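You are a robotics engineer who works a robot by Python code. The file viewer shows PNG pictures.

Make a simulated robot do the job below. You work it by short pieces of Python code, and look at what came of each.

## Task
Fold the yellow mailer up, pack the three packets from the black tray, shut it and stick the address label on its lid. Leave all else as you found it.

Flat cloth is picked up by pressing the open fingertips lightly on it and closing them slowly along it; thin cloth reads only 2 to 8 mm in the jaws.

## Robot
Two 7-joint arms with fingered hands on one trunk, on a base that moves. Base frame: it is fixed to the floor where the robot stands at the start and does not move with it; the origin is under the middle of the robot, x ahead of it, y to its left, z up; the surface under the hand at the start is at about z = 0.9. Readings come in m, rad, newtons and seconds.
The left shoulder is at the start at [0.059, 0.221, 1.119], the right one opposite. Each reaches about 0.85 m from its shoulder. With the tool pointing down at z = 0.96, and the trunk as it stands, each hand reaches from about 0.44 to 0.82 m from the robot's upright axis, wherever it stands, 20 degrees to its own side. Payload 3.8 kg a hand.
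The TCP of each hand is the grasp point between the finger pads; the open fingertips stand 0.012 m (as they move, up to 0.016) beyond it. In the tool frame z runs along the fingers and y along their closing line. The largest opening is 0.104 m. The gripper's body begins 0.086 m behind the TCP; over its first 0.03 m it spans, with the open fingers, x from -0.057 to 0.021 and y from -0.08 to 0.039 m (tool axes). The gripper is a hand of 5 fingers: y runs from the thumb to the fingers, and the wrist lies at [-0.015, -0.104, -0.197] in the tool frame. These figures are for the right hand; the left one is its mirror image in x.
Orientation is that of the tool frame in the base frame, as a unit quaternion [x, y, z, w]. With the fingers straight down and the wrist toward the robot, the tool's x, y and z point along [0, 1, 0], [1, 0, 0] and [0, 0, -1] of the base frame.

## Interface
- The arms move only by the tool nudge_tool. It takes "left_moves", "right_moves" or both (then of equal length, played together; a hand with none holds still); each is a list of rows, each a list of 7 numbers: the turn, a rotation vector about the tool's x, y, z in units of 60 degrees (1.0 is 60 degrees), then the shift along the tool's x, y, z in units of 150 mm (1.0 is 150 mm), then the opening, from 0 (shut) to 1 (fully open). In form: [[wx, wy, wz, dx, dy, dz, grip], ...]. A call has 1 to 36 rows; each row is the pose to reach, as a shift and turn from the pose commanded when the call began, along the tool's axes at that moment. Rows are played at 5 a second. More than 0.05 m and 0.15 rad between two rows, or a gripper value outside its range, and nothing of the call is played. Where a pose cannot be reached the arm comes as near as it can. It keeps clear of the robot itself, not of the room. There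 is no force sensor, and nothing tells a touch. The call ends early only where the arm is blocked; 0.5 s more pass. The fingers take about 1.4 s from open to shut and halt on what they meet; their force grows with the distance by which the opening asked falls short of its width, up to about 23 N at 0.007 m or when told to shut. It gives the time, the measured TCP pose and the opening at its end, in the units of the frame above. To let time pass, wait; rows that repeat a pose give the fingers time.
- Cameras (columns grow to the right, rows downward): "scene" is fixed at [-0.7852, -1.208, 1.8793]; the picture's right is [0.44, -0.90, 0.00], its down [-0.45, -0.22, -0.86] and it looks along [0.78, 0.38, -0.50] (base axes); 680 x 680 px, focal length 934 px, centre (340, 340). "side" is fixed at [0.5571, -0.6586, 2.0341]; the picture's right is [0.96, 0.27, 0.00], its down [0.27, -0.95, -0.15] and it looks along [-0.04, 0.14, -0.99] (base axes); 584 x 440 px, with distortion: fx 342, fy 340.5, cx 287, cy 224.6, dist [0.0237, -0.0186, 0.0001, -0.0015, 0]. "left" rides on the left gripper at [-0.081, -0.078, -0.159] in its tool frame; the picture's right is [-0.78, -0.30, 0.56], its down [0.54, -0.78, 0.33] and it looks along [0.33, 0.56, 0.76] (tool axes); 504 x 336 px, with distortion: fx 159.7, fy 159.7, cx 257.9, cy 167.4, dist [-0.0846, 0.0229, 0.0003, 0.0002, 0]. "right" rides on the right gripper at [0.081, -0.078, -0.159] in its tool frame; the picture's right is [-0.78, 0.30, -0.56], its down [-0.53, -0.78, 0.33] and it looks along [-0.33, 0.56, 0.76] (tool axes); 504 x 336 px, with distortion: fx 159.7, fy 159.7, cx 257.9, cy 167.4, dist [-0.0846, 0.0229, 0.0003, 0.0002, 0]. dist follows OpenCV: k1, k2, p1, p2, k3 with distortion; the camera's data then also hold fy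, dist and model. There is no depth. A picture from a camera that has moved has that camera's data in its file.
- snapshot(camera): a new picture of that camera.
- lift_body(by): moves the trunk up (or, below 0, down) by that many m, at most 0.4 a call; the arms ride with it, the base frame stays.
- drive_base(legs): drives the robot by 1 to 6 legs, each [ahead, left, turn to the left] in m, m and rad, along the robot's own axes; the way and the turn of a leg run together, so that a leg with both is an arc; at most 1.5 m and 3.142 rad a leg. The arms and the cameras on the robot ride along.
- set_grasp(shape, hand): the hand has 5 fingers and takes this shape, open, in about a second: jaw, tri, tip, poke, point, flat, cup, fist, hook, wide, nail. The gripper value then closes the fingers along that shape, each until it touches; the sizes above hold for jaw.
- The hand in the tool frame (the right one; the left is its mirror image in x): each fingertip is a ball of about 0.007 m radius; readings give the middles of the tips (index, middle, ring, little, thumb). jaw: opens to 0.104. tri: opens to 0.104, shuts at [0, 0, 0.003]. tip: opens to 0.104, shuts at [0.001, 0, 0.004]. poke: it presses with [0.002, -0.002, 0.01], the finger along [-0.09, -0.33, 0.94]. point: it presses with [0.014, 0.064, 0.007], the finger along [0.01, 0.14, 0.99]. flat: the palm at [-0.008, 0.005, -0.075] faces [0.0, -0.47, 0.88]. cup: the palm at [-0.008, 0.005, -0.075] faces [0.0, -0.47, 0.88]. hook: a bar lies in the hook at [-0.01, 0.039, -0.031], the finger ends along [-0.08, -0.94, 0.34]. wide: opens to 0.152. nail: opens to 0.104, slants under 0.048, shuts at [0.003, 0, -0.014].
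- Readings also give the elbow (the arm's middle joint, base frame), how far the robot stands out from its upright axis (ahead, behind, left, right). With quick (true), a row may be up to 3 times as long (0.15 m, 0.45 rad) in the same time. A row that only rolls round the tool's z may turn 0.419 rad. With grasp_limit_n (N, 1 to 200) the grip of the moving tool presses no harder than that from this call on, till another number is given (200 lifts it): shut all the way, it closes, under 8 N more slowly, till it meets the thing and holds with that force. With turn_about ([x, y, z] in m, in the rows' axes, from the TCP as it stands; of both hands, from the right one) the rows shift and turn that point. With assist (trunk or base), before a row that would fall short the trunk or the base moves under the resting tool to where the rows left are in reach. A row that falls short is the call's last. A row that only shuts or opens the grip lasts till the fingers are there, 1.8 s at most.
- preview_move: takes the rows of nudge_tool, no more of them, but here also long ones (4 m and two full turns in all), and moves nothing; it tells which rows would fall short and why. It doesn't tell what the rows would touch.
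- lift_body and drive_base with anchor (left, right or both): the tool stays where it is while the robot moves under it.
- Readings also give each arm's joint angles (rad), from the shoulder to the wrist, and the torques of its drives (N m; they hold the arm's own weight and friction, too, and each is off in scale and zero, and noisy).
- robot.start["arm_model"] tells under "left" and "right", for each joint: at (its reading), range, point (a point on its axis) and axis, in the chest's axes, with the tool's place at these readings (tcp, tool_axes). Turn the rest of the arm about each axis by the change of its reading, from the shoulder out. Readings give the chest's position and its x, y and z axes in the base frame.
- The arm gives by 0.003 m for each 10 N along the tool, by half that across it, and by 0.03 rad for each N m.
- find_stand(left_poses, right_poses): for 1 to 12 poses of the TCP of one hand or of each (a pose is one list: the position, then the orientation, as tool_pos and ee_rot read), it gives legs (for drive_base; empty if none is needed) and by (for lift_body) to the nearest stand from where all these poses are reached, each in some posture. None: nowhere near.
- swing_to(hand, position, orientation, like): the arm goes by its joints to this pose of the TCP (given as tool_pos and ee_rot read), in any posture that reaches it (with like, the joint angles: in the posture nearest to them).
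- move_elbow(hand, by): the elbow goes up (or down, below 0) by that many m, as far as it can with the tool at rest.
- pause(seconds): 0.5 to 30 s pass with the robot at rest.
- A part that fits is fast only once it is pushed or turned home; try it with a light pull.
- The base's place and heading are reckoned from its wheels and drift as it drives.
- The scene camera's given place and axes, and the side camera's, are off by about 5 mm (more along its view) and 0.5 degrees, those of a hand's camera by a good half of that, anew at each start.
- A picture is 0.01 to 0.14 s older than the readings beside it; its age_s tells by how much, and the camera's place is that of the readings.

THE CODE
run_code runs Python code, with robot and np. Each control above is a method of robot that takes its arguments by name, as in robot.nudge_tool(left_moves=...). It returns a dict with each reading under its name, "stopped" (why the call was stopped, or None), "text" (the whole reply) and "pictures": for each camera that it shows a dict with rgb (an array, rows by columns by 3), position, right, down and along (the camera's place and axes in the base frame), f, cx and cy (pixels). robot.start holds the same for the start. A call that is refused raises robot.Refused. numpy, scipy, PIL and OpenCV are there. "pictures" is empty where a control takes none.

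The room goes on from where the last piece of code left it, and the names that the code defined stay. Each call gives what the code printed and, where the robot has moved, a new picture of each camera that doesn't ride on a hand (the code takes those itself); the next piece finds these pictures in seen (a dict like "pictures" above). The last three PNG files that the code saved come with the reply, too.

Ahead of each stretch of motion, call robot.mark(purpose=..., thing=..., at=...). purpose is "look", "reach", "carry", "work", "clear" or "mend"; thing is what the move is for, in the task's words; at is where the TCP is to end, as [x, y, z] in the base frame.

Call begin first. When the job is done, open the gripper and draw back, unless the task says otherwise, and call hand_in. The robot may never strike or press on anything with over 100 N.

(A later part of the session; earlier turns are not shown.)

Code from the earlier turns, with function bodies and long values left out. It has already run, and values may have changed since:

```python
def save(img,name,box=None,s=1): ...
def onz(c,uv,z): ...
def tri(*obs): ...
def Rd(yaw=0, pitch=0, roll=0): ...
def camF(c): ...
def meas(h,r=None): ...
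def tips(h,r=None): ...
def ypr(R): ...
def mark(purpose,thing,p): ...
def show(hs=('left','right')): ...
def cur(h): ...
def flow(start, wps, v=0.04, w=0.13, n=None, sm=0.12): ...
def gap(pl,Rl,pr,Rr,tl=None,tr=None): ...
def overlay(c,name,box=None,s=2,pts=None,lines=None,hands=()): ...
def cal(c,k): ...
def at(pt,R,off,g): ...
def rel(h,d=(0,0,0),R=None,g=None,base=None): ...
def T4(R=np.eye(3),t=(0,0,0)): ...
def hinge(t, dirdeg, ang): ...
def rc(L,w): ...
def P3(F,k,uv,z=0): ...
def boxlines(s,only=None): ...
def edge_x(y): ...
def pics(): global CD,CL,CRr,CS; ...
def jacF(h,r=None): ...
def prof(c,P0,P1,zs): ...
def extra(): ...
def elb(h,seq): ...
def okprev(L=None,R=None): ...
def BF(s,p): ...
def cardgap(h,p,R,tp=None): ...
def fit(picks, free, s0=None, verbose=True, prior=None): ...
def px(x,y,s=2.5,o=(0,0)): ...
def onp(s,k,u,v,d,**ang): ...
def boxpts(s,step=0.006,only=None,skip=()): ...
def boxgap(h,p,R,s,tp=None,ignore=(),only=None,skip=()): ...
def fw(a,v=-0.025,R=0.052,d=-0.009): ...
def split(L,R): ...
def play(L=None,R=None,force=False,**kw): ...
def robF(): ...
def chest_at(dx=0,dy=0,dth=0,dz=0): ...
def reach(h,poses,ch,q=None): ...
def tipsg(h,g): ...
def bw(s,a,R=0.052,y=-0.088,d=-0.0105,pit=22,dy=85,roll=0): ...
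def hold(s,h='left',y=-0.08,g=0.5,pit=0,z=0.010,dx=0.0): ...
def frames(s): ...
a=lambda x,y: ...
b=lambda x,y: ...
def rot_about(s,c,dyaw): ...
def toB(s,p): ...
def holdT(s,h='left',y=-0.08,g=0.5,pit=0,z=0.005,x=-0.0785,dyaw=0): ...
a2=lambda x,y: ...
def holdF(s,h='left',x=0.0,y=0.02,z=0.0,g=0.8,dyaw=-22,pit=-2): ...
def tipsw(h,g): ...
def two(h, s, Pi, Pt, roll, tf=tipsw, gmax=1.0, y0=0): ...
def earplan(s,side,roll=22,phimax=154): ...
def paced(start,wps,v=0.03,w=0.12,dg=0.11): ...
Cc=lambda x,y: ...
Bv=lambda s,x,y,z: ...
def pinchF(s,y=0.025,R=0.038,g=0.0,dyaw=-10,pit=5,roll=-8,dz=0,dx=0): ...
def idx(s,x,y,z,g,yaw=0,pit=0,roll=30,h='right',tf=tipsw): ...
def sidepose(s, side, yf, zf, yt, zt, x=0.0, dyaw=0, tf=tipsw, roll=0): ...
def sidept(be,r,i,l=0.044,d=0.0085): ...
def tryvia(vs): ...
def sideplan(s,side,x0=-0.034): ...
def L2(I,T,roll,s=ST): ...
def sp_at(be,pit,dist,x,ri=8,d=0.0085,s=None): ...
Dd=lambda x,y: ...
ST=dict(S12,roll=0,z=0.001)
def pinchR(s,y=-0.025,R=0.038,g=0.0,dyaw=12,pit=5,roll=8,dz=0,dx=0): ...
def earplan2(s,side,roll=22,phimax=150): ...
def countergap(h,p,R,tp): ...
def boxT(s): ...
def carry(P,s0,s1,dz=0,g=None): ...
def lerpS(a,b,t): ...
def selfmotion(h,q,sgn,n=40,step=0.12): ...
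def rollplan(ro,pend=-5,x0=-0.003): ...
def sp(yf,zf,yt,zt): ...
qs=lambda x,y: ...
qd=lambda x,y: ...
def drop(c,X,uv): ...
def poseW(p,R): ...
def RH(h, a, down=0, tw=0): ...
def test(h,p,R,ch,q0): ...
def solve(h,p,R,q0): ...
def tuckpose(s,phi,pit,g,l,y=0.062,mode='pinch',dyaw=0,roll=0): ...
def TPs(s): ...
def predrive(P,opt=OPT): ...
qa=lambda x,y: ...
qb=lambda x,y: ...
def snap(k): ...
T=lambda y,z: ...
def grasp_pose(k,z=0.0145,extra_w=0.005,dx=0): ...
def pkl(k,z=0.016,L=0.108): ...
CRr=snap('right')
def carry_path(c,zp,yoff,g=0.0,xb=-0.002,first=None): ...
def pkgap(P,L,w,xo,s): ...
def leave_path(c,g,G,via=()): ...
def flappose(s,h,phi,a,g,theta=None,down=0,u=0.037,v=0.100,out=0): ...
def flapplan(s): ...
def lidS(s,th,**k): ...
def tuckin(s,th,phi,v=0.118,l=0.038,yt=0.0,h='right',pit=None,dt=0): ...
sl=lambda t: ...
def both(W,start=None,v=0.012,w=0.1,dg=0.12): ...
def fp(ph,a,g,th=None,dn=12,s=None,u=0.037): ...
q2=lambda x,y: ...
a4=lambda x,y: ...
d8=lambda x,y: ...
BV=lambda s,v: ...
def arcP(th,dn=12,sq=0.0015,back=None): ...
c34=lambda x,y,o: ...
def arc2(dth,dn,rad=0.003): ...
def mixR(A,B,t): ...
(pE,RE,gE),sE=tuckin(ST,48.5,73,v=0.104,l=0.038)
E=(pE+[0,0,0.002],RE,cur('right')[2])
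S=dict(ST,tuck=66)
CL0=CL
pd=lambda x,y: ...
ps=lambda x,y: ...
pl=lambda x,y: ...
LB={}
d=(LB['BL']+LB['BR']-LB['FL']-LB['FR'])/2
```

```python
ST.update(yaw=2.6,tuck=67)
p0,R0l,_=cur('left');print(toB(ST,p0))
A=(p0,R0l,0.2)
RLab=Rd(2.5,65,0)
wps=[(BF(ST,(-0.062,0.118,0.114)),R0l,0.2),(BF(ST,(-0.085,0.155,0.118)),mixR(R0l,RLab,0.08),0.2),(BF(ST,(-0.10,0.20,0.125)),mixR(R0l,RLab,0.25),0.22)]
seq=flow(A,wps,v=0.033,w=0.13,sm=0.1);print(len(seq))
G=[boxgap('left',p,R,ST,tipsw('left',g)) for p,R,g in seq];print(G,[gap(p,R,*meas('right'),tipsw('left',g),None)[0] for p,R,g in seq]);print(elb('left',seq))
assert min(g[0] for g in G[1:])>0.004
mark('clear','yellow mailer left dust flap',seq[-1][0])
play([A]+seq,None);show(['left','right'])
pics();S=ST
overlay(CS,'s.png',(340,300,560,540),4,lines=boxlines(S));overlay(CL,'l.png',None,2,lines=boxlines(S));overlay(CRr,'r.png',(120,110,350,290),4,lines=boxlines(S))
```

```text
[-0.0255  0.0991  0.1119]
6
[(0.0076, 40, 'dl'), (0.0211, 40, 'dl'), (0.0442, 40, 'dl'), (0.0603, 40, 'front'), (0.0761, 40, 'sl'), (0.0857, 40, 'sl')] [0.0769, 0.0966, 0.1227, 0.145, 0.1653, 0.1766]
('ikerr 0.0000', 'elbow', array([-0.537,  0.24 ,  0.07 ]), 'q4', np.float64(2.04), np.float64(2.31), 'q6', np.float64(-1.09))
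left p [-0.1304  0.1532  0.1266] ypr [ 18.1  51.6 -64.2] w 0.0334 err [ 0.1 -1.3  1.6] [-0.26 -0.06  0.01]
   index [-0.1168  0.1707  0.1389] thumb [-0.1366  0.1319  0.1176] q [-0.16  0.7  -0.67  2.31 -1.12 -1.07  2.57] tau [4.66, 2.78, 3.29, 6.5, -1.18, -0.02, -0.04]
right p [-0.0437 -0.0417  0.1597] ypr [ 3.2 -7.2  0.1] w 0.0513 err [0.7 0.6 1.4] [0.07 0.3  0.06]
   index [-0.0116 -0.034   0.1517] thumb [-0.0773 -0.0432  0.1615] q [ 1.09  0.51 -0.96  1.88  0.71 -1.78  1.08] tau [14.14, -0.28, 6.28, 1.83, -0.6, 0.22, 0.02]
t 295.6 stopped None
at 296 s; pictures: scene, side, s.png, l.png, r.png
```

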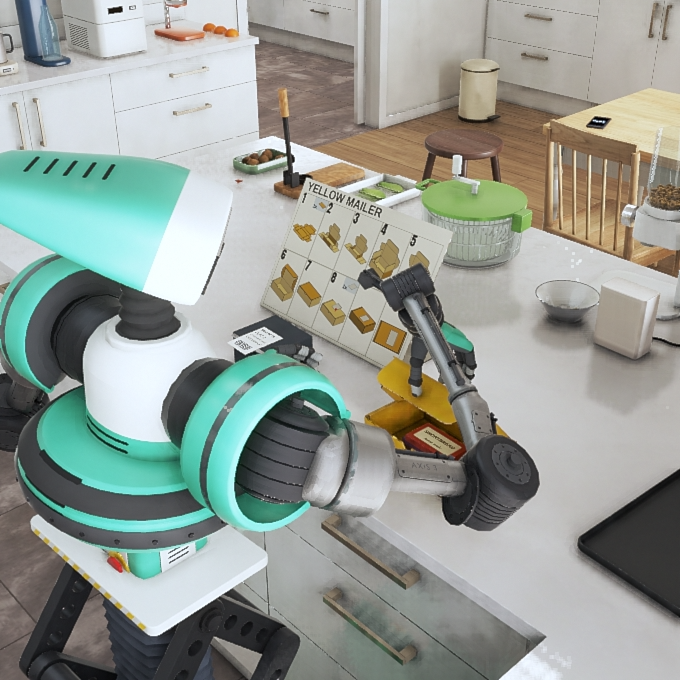

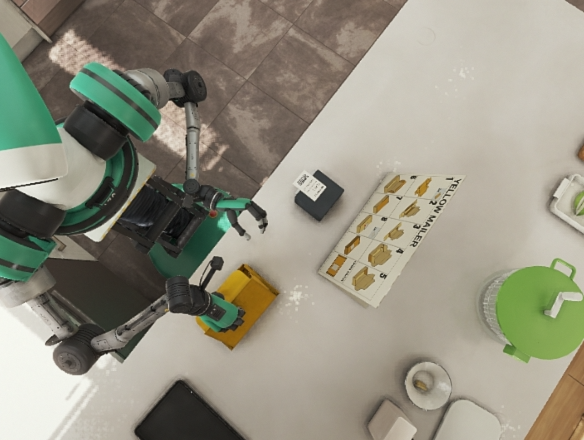

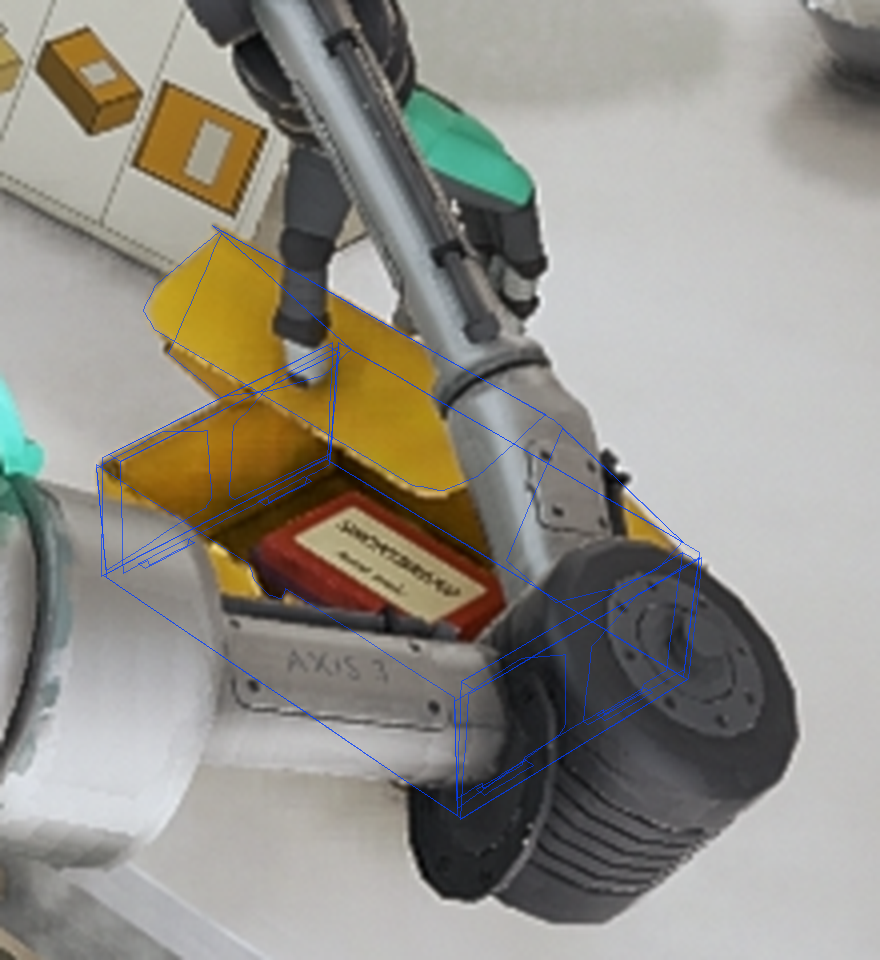

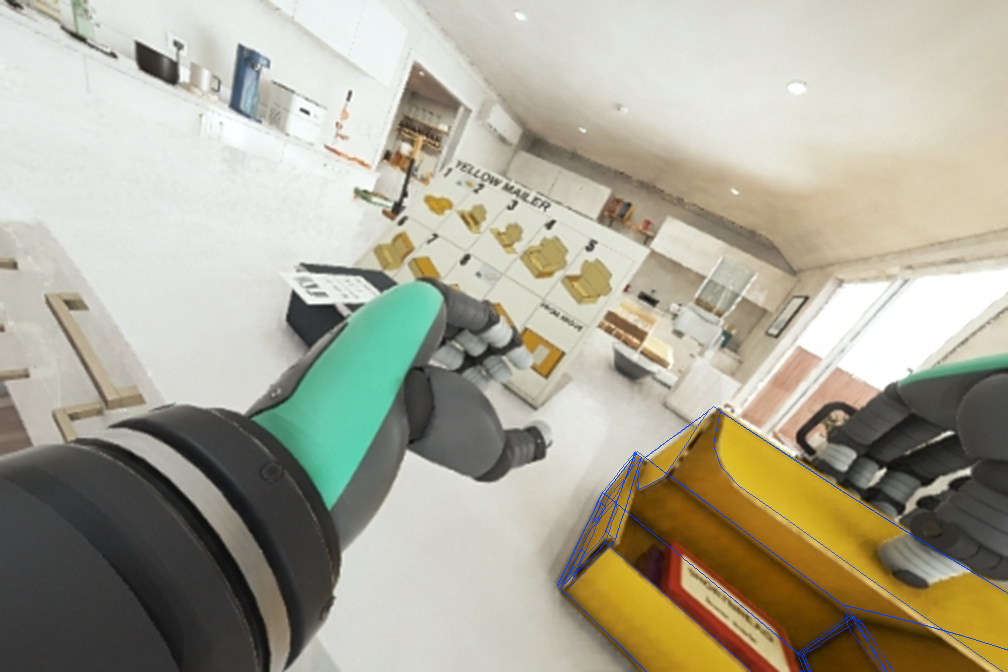

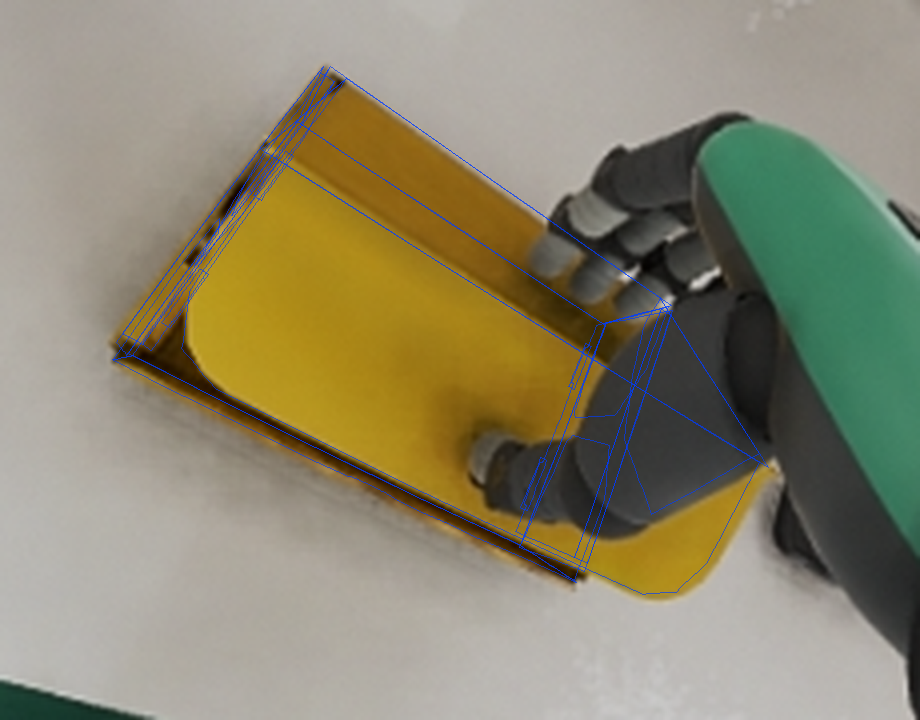

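```python
F=frames(ST);t=np.array(tips('right'))
print('index in lid',(np.linalg.inv(F['lid'])@np.r_[t[0],1]).round(4),'mid',(np.linalg.inv(F['lid'])@np.r_[t[1],1]).round(4),'thumb in tuck',(np.linalg.inv(F['tuck'])@np.r_[t[4],1]).round(4))
TI=[tuckin(ST,th,ph,v=0.104,l=0.038) for th,ph in((45,76),(40,85),(35,94),(31,101),(27,104),(22,104))]
for (p,R,g),s2 in TI:
    print(toB(ST,p).round(3),np.round(ypr(R),1),round(g,3),'tip',toB(ST,onp(s2,'tuck',0.057,0,0)).round(4),gap(*meas('left'),p,R,None,tipsw('right',g))[0],boxgap('right',p,R,s2,tipsw('right',g),only=('front',)))
print(elb('right',[x[0] for x in TI]))
seq=paced(cur('right'),[x[0] for x in TI[:4]],v=0.009,w=0.09,dg=0.05);print(len(seq))
mark('work','yellow mailer lid and tuck flap',seq[-1][0])
play(None,seq);show(['right'])
pics();S=TI[3][1]
overlay(CS,'s.png',(340,300,560,540),4,lines=boxlines(S));overlay(CL,'l.png',(264,176,504,336),4,lines=boxlines(S));overlay(CRr,'r.png',(120,110,350,290),4,lines=boxlines(S))
```

```text
index in lid [ 0.1051  0.0064 -0.0121  1.    ] mid [ 0.1054 -0.0106 -0.0123  1.    ] thumb in tuck [ 0.0371  0.0001 -0.0084  1.    ]
[-0.028  0.     0.149] [ 1.7 -1.7  0. ] 0.325 tip [-0.0729 -0.      0.1304] 0.1569 (0.0771, 40, 'front')
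[-0.034  0.     0.138] [1.7 8.5 0. ] 0.309 tip [-0.0722 -0.      0.1108] 0.1158 (0.0597, 40, 'front')
[-0.038  0.     0.126] [ 1.6 18.7 -0. ] 0.291 tip [-0.0684 -0.      0.093 ] 0.0791 (0.0435, 40, 'front')
[-0.041  0.     0.117] [ 1.5 26.8  0. ] 0.275 tip [-0.0636 -0.      0.0804] 0.0568 (0.032, 40, 'front')
[-0.043  0.     0.108] [ 1.4 32.6  0. ] 0.268 tip [-0.0615 -0.      0.0703] 0.0464 (0.0224, 40, 'front')
[-0.047  0.     0.098] [ 1.3 37.6  0. ] 0.268 tip [-0.0614 -0.      0.0587] 0.0443 (0.0121, 40, 'front')
('ikerr 0.0001', 'elbow', array([-0.284, -0.391,  0.194]), 'q4', np.float64(1.97), np.float64(2.21), 'q6', np.float64(-1.76))
7
right p [-0.0646 -0.0434  0.1198] ypr [ 1.6 26.9 -0. ] w 0.0407 err [-2.5 -0.9  2.9] [-0.02 -0.05  0.08]
   index [-0.0374 -0.0357  0.1293] thumb [-0.0897 -0.0444  0.1035] q [ 0.92  0.66 -1.29  2.22 -0.08 -1.62  1.4 ] tau [10.72, 0.46, 5.93, 1.8, -0.95, 0.14, 0.02]
t 297.4 stopped None
at 297 s; pictures: scene, side, s.png, l.png, r.png
```

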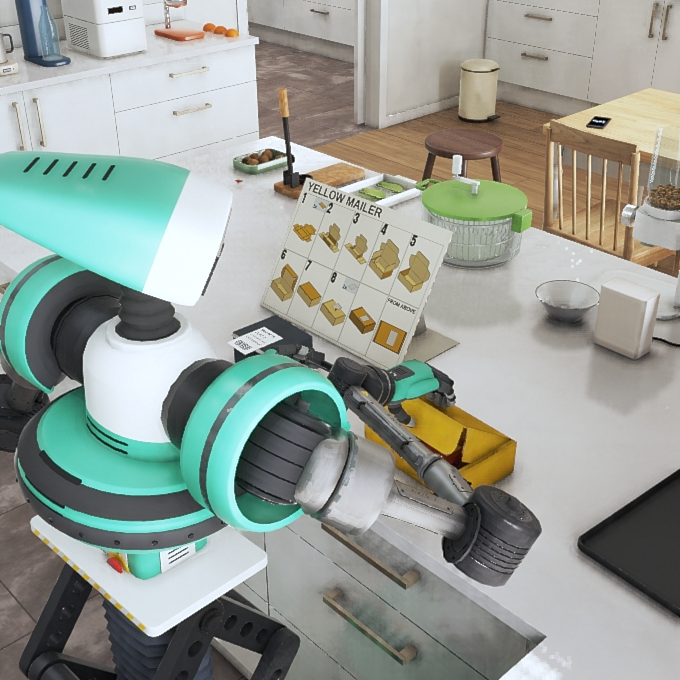

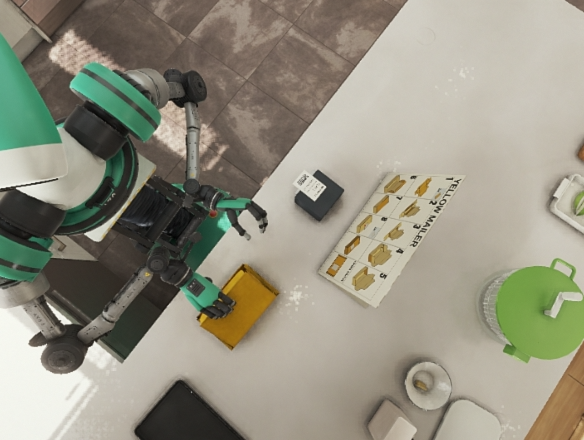

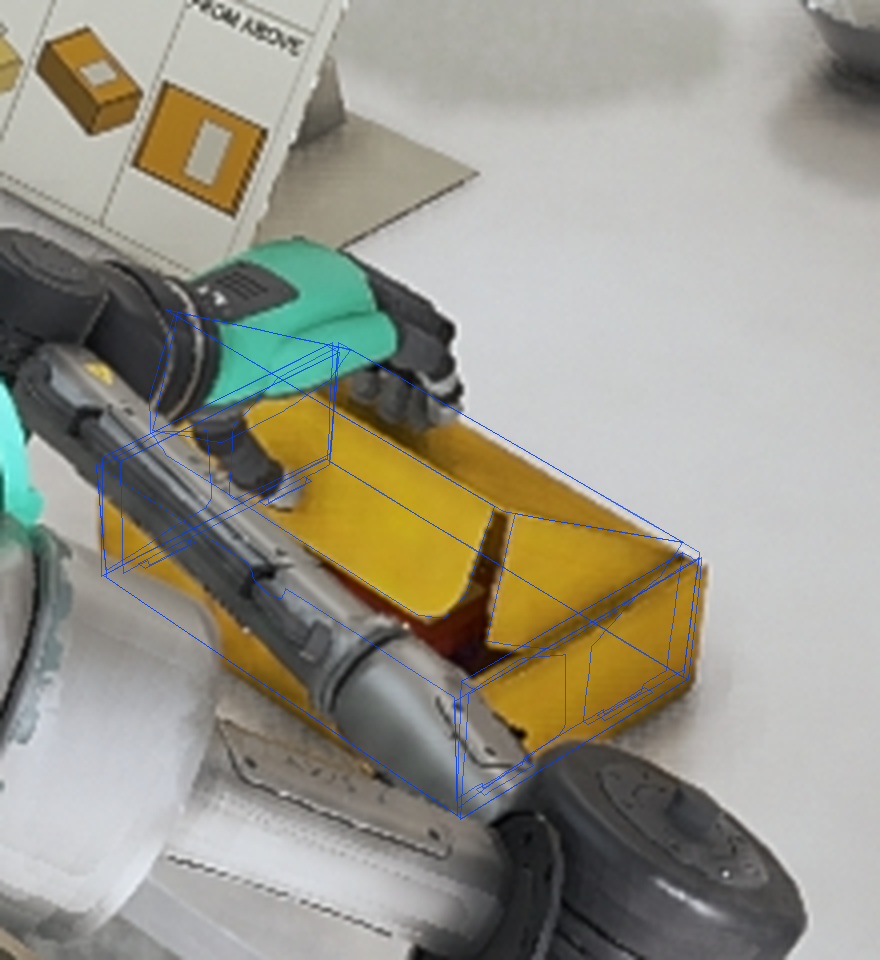

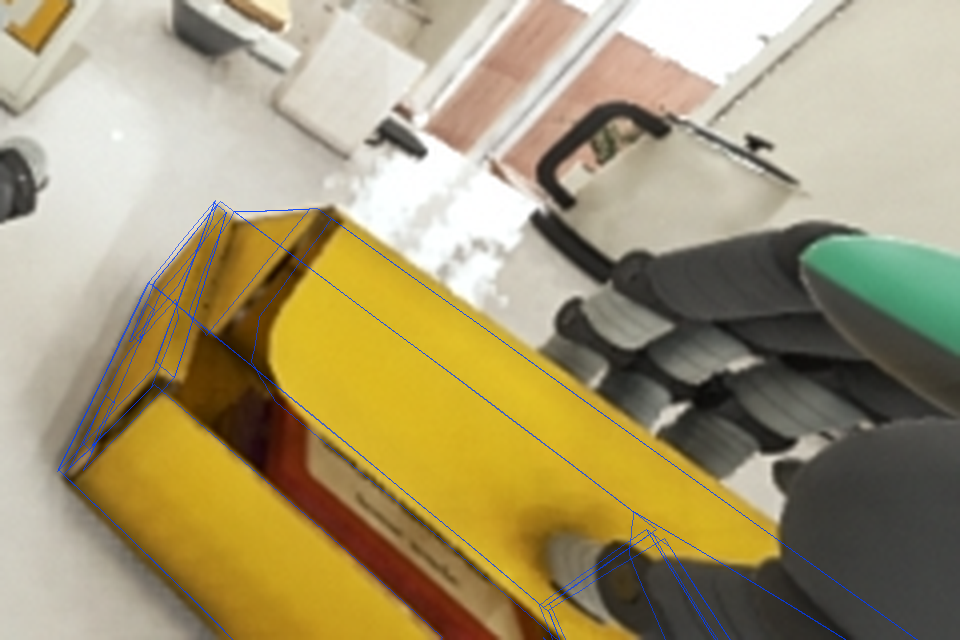

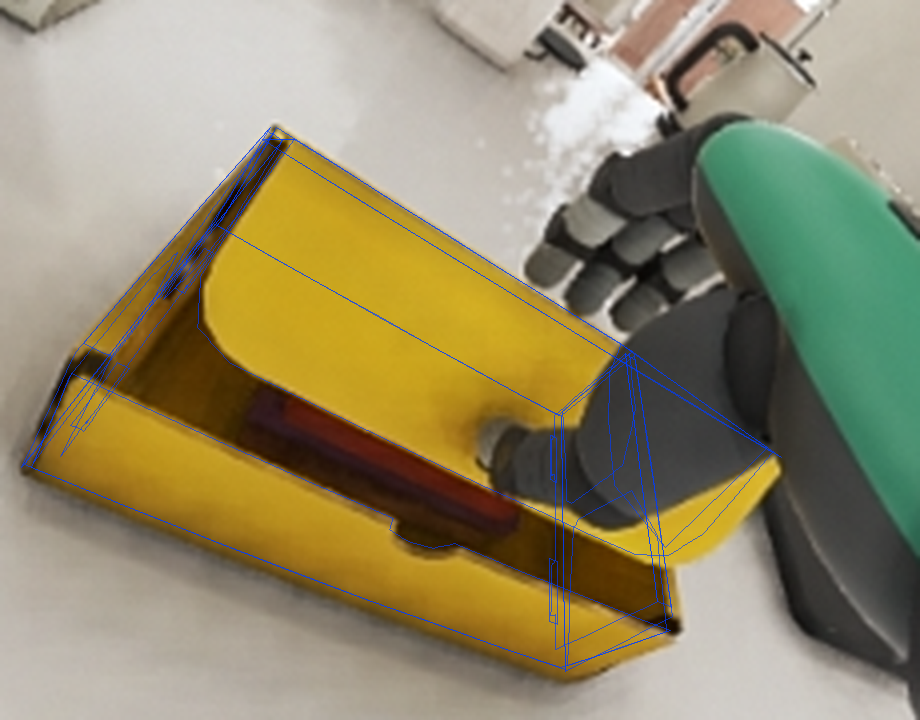

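```python
ST.update(y=-0.0432,yaw=2.8,back=89)
TI=[tuckin(ST,th,ph,v=0.104,l=0.038) for th,ph in((27,104),(23,104),(19,103))]
for (p,R,g),s2 in TI:
    print(toB(ST,p).round(3),np.round(ypr(R),1),round(g,3),'tip',toB(ST,onp(s2,'tuck',0.057,0,0)).round(4),gap(*meas('left'),p,R,None,tipsw('right',g))[0],boxgap('right',p,R,s2,tipsw('right',g),only=('front',)))
g0=cur('right')[2]
seq=paced(cur('right'),[(x[0][0],x[0][1],g0) for x in TI],v=0.008,w=0.09,dg=0.05);print(len(seq))
mark('work','yellow mailer lid and tuck flap',seq[-1][0])
play(None,seq);show(['right'])
pics();S=TI[-1][1]
overlay(CS,'s.png',(340,300,560,540),4,lines=boxlines(S));overlay(CL,'l.png',(264,176,504,336),4,lines=boxlines(S));overlay(CRr,'r.png',(120,110,350,290),4,lines=boxlines(S))
```

```text
[-0.044  0.     0.109] [ 1.6 32.6  0. ] 0.268 tip [-0.0626 -0.      0.0703] 0.0479 (0.0221, 40, 'front')
[-0.047  0.     0.1  ] [ 1.5 36.6  0. ] 0.268 tip [-0.0626 -0.      0.061 ] 0.0452 (0.0136, 40, 'front')
[-0.05   0.     0.092] [ 1.5 40.   0. ] 0.27 tip [-0.063   0.      0.0519] 0.0475 (0.0067, 40, 'front')
4
right p [-0.071  -0.0458  0.0948] ypr [ 1.7 40.  -0.1] w 0.0425 err [ 0.  -0.4  2.4] [-0.06  0.06  0.21]
   index [-0.0464 -0.0392  0.1105] thumb [-0.092  -0.0461  0.0736] q [ 0.85  0.69 -1.47  2.2  -0.47 -1.59  1.55] tau [9.37, 0.47, 5.64, 2.56, -0.82, -0.05, -0.02]
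t 298.7 stopped None
at 299 s; pictures: scene, side, s.png, l.png, r.png
```

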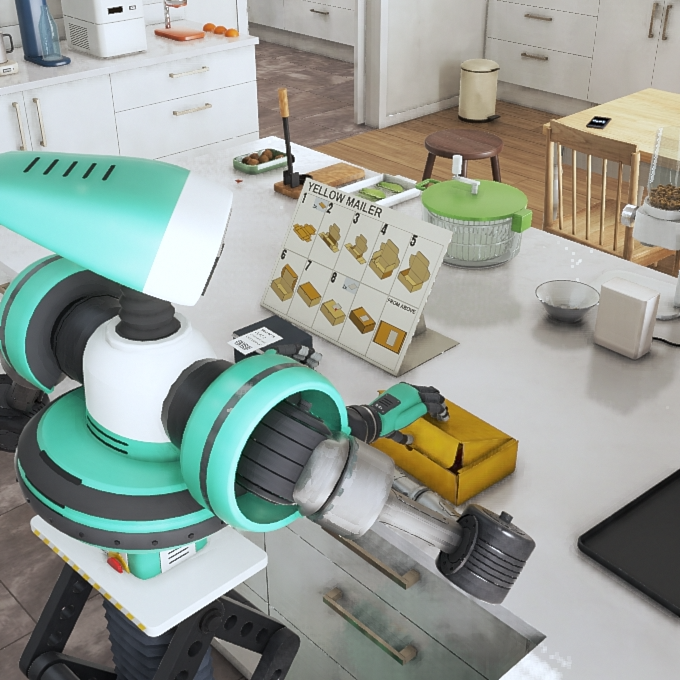

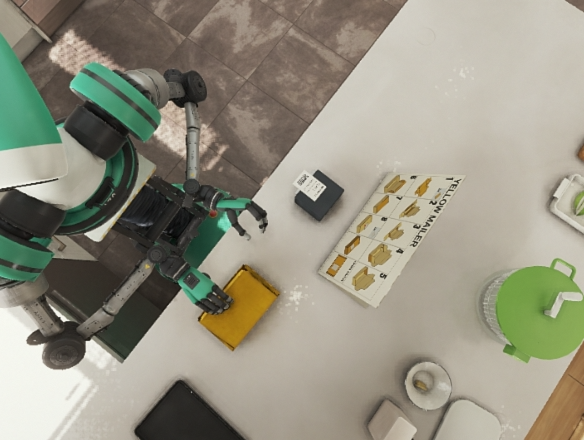

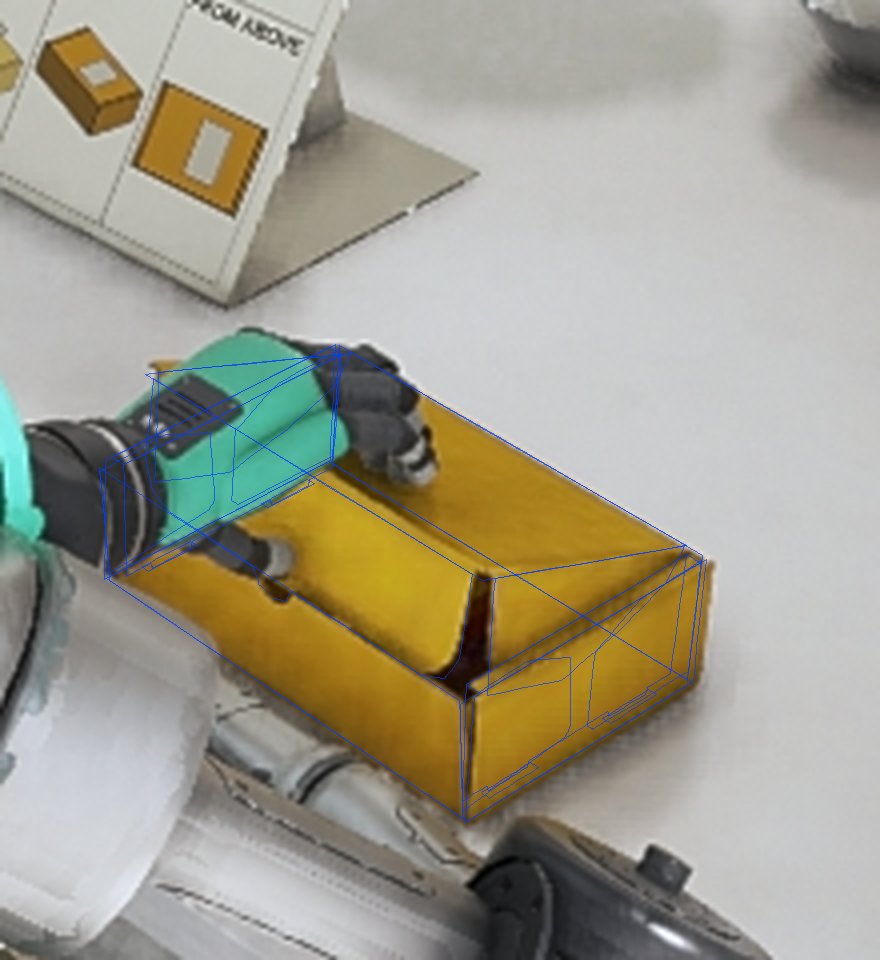

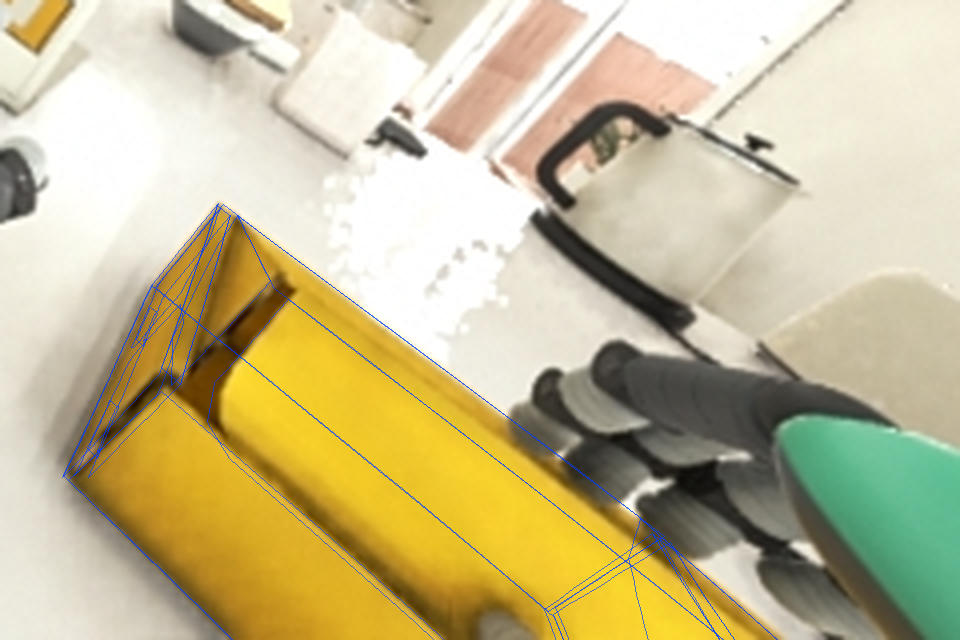

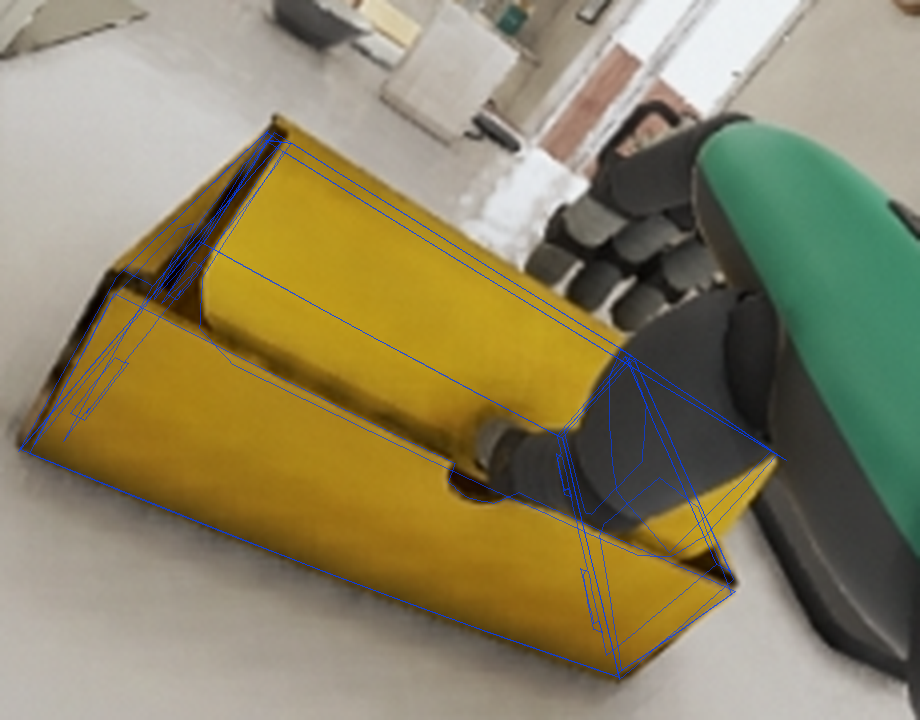

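```python
def lidpress(th,pit,g,v=0.106,deep=0,h='right',y=0.006):
    s2=lidS(ST,th,tuck=90+th*0.4);R=Rd(ST['yaw']-1,pit,0)
    Pi=onp(s2,'lid',v,y,-0.0085+deep);return(Pi-R@tipsw(h,g)[0],R,g),s2
ST.update(y=-0.0435,x=-0.0205)
F=frames(lidS(ST,20));t=np.array(tips('right'));print((np.linalg.inv(F['lid'])@np.r_[t[0],1]).round(4))
LP=[lidpress(18.5,33,0.35),lidpress(15,26,0.40),lidpress(10,21,0.42),lidpress(5,18,0.42),lidpress(0,16,0.42,deep=0.003)]
for (p,R,g),s2 in LP:
    print(toB(ST,p).round(3),np.round(ypr(R),1),round(g,3),gap(*meas('left'),p,R,None,tipsw('right',g))[0],boxgap('right',p,R,s2,tipsw('right',g),only=('front','tuck')))
seq=paced(cur('right'),[x[0] for x in LP],v=0.009,w=0.1,dg=0.06);print(len(seq))
mark('work','yellow mailer lid (press it shut)',seq[-1][0])
play(None,seq);show(['right'])
pics();S=LP[-1][1]
overlay(CS,'s.png',(340,300,560,540),4,lines=boxlines(S));overlay(CL,'l.png',(264,176,504,336),4,lines=boxlines(S));overlay(CRr,'r.png',(120,110,350,290),4,lines=boxlines(S))
```

```text
[ 0.1051  0.0056 -0.0102  1.    ]
[-0.058  0.     0.092] [ 1.8 33.   0. ] 0.35 0.0423 (0.0075, 40, 'front')
[-0.066  0.     0.088] [ 1.8 26.   0. ] 0.4 0.0429 (0.0165, 34, 'tuck')
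[-0.071  0.     0.082] [ 1.8 21.   0. ] 0.42 0.0461 (0.0203, 34, 'tuck')
[-0.073  0.     0.075] [ 1.8 18.   0. ] 0.42 0.0493 (0.0212, 28, 'tuck')
[-0.075  0.     0.064] [ 1.8 16.   0. ] 0.42 0.0524 (0.0206, 28, 'tuck')
8
right p [-0.0953 -0.0474  0.0665] ypr [ 1.8 16.4 -0. ] w 0.0641 err [-0.2 -0.5  2.8] [ 0.01 -0.39  0.02]
   index [-0.0585 -0.0413  0.074 ] thumb [-0.1325 -0.049   0.0525] q [ 0.86  0.68 -1.3   2.22  0.04 -1.61  1.42] tau [9.23, 0.75, 4.88, 3.04, -0.21, 0.02, 0.02]
t 300.9 stopped None
at 301 s; pictures: scene, side, s.png, l.png, r.png
```

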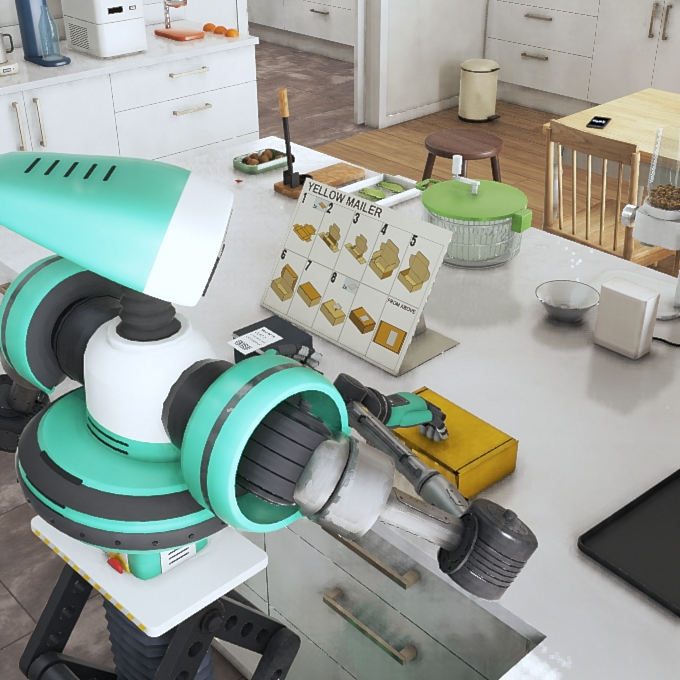

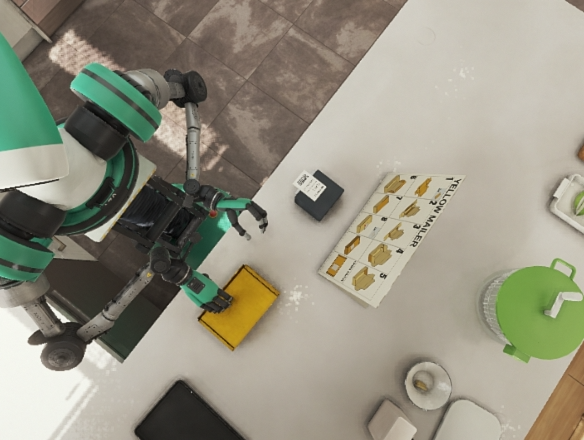

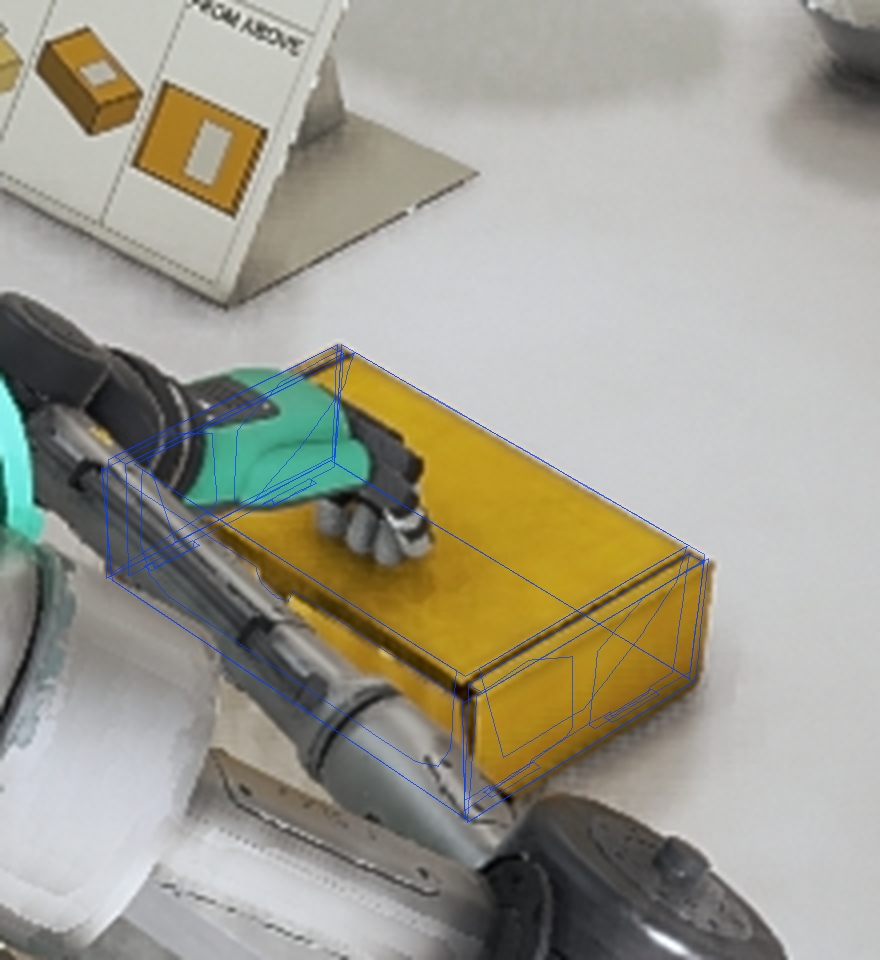

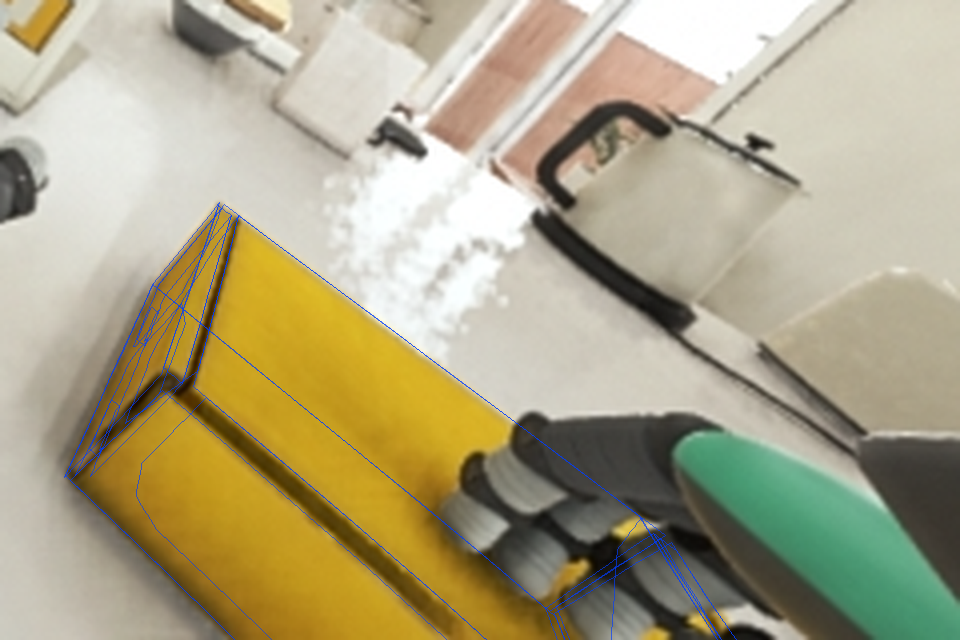

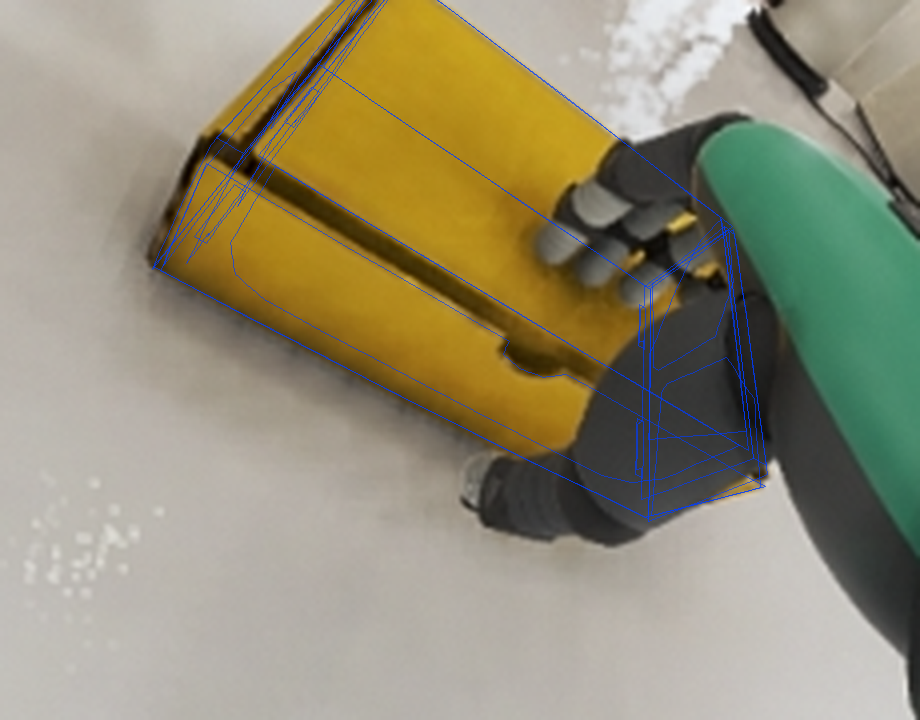

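```python
p,R,g=cur('right')
mark('work','yellow mailer lid (press it shut)',p-[0,0,0.005])
play(None,[(p-[0,0,0.003],R,g),(p-[0,0,0.0055],R,g)]);show(['right'])
pics()
overlay(CL,'l.png',(264,176,504,336),4,lines=boxlines(S));save(CRr['rgb'],'r.png',(120,60,350,290),4)
```

```text
right p [-0.0947 -0.046   0.0625] ypr [ 2.  16.6  0. ] w 0.063 err [0.4 0.9 4.3] [ 0.02 -0.55  0.18]
   index [-0.057  -0.0393  0.0697] thumb [-0.1318 -0.0477  0.0484] q [ 0.85  0.68 -1.31  2.21  0.02 -1.61  1.42] tau [7.82, 1.06, 3.93, 2.59, 0.05, 0.06, 0.09]
t 301.7 stopped None
at 302 s; pictures: scene, side, l.png, r.png
```

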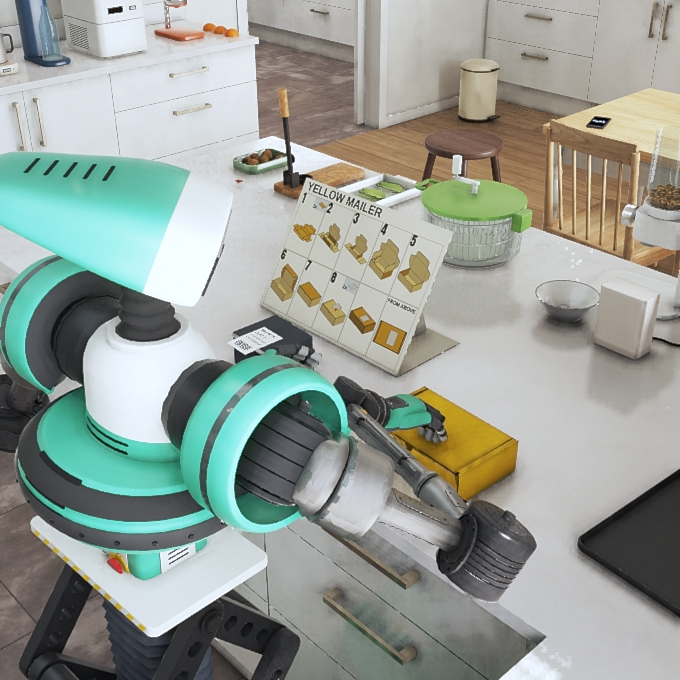

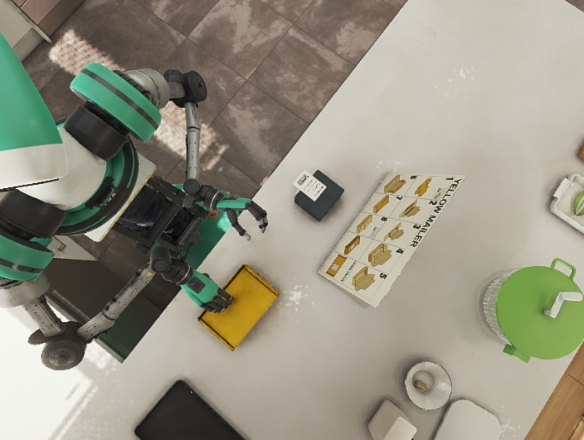

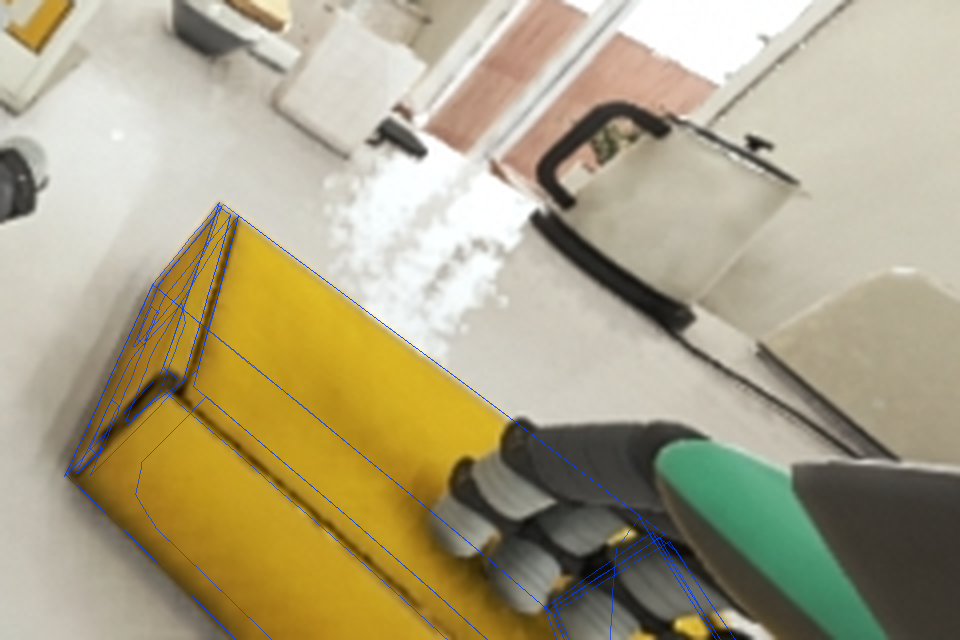

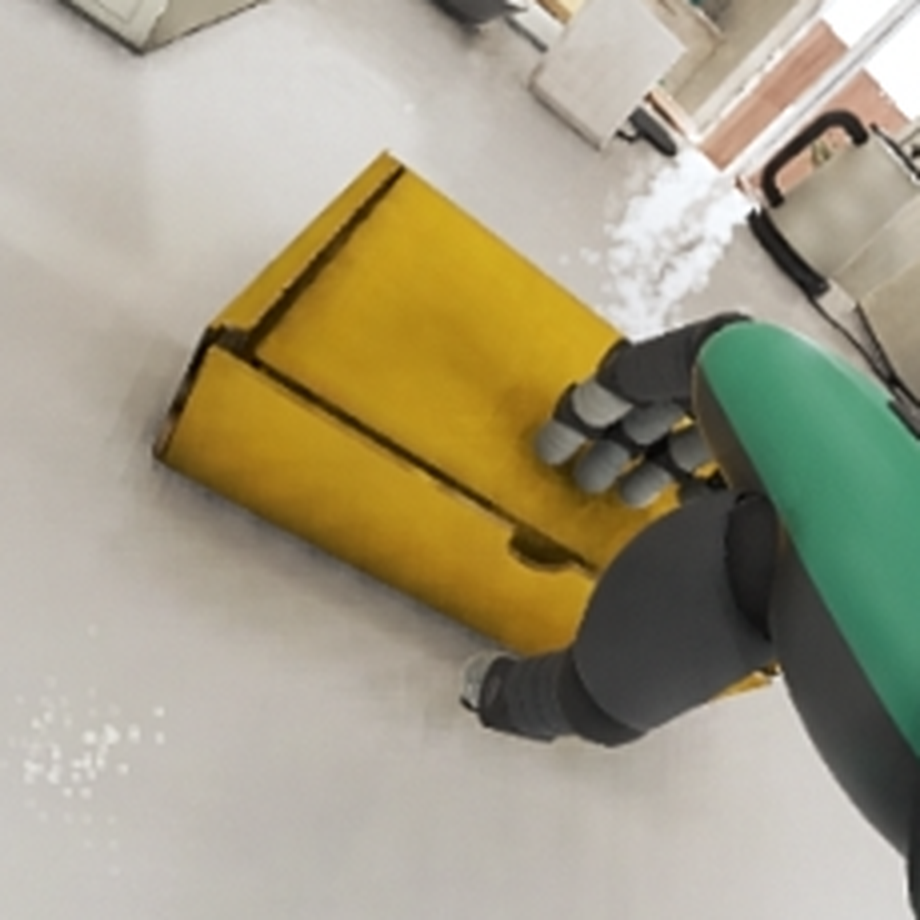

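```python
save(CS['rgb'],'s.png',(310,270,430,370),9)
save(CL['rgb'],'l.png',(215,115,310,205),10)
import os;print(sorted(os.listdir('.'))[:80])
```

```text
['.link', '.mark', '.new', '.shown', 'a.png', 'b.png', 'before.png', 'c.png', 'd.png', 'l.png', 'now.json', 'pics', 'printed.txt', 'r.png', 's.png', 's0.png']
at 302 s; pictures: s.png, l.png
```

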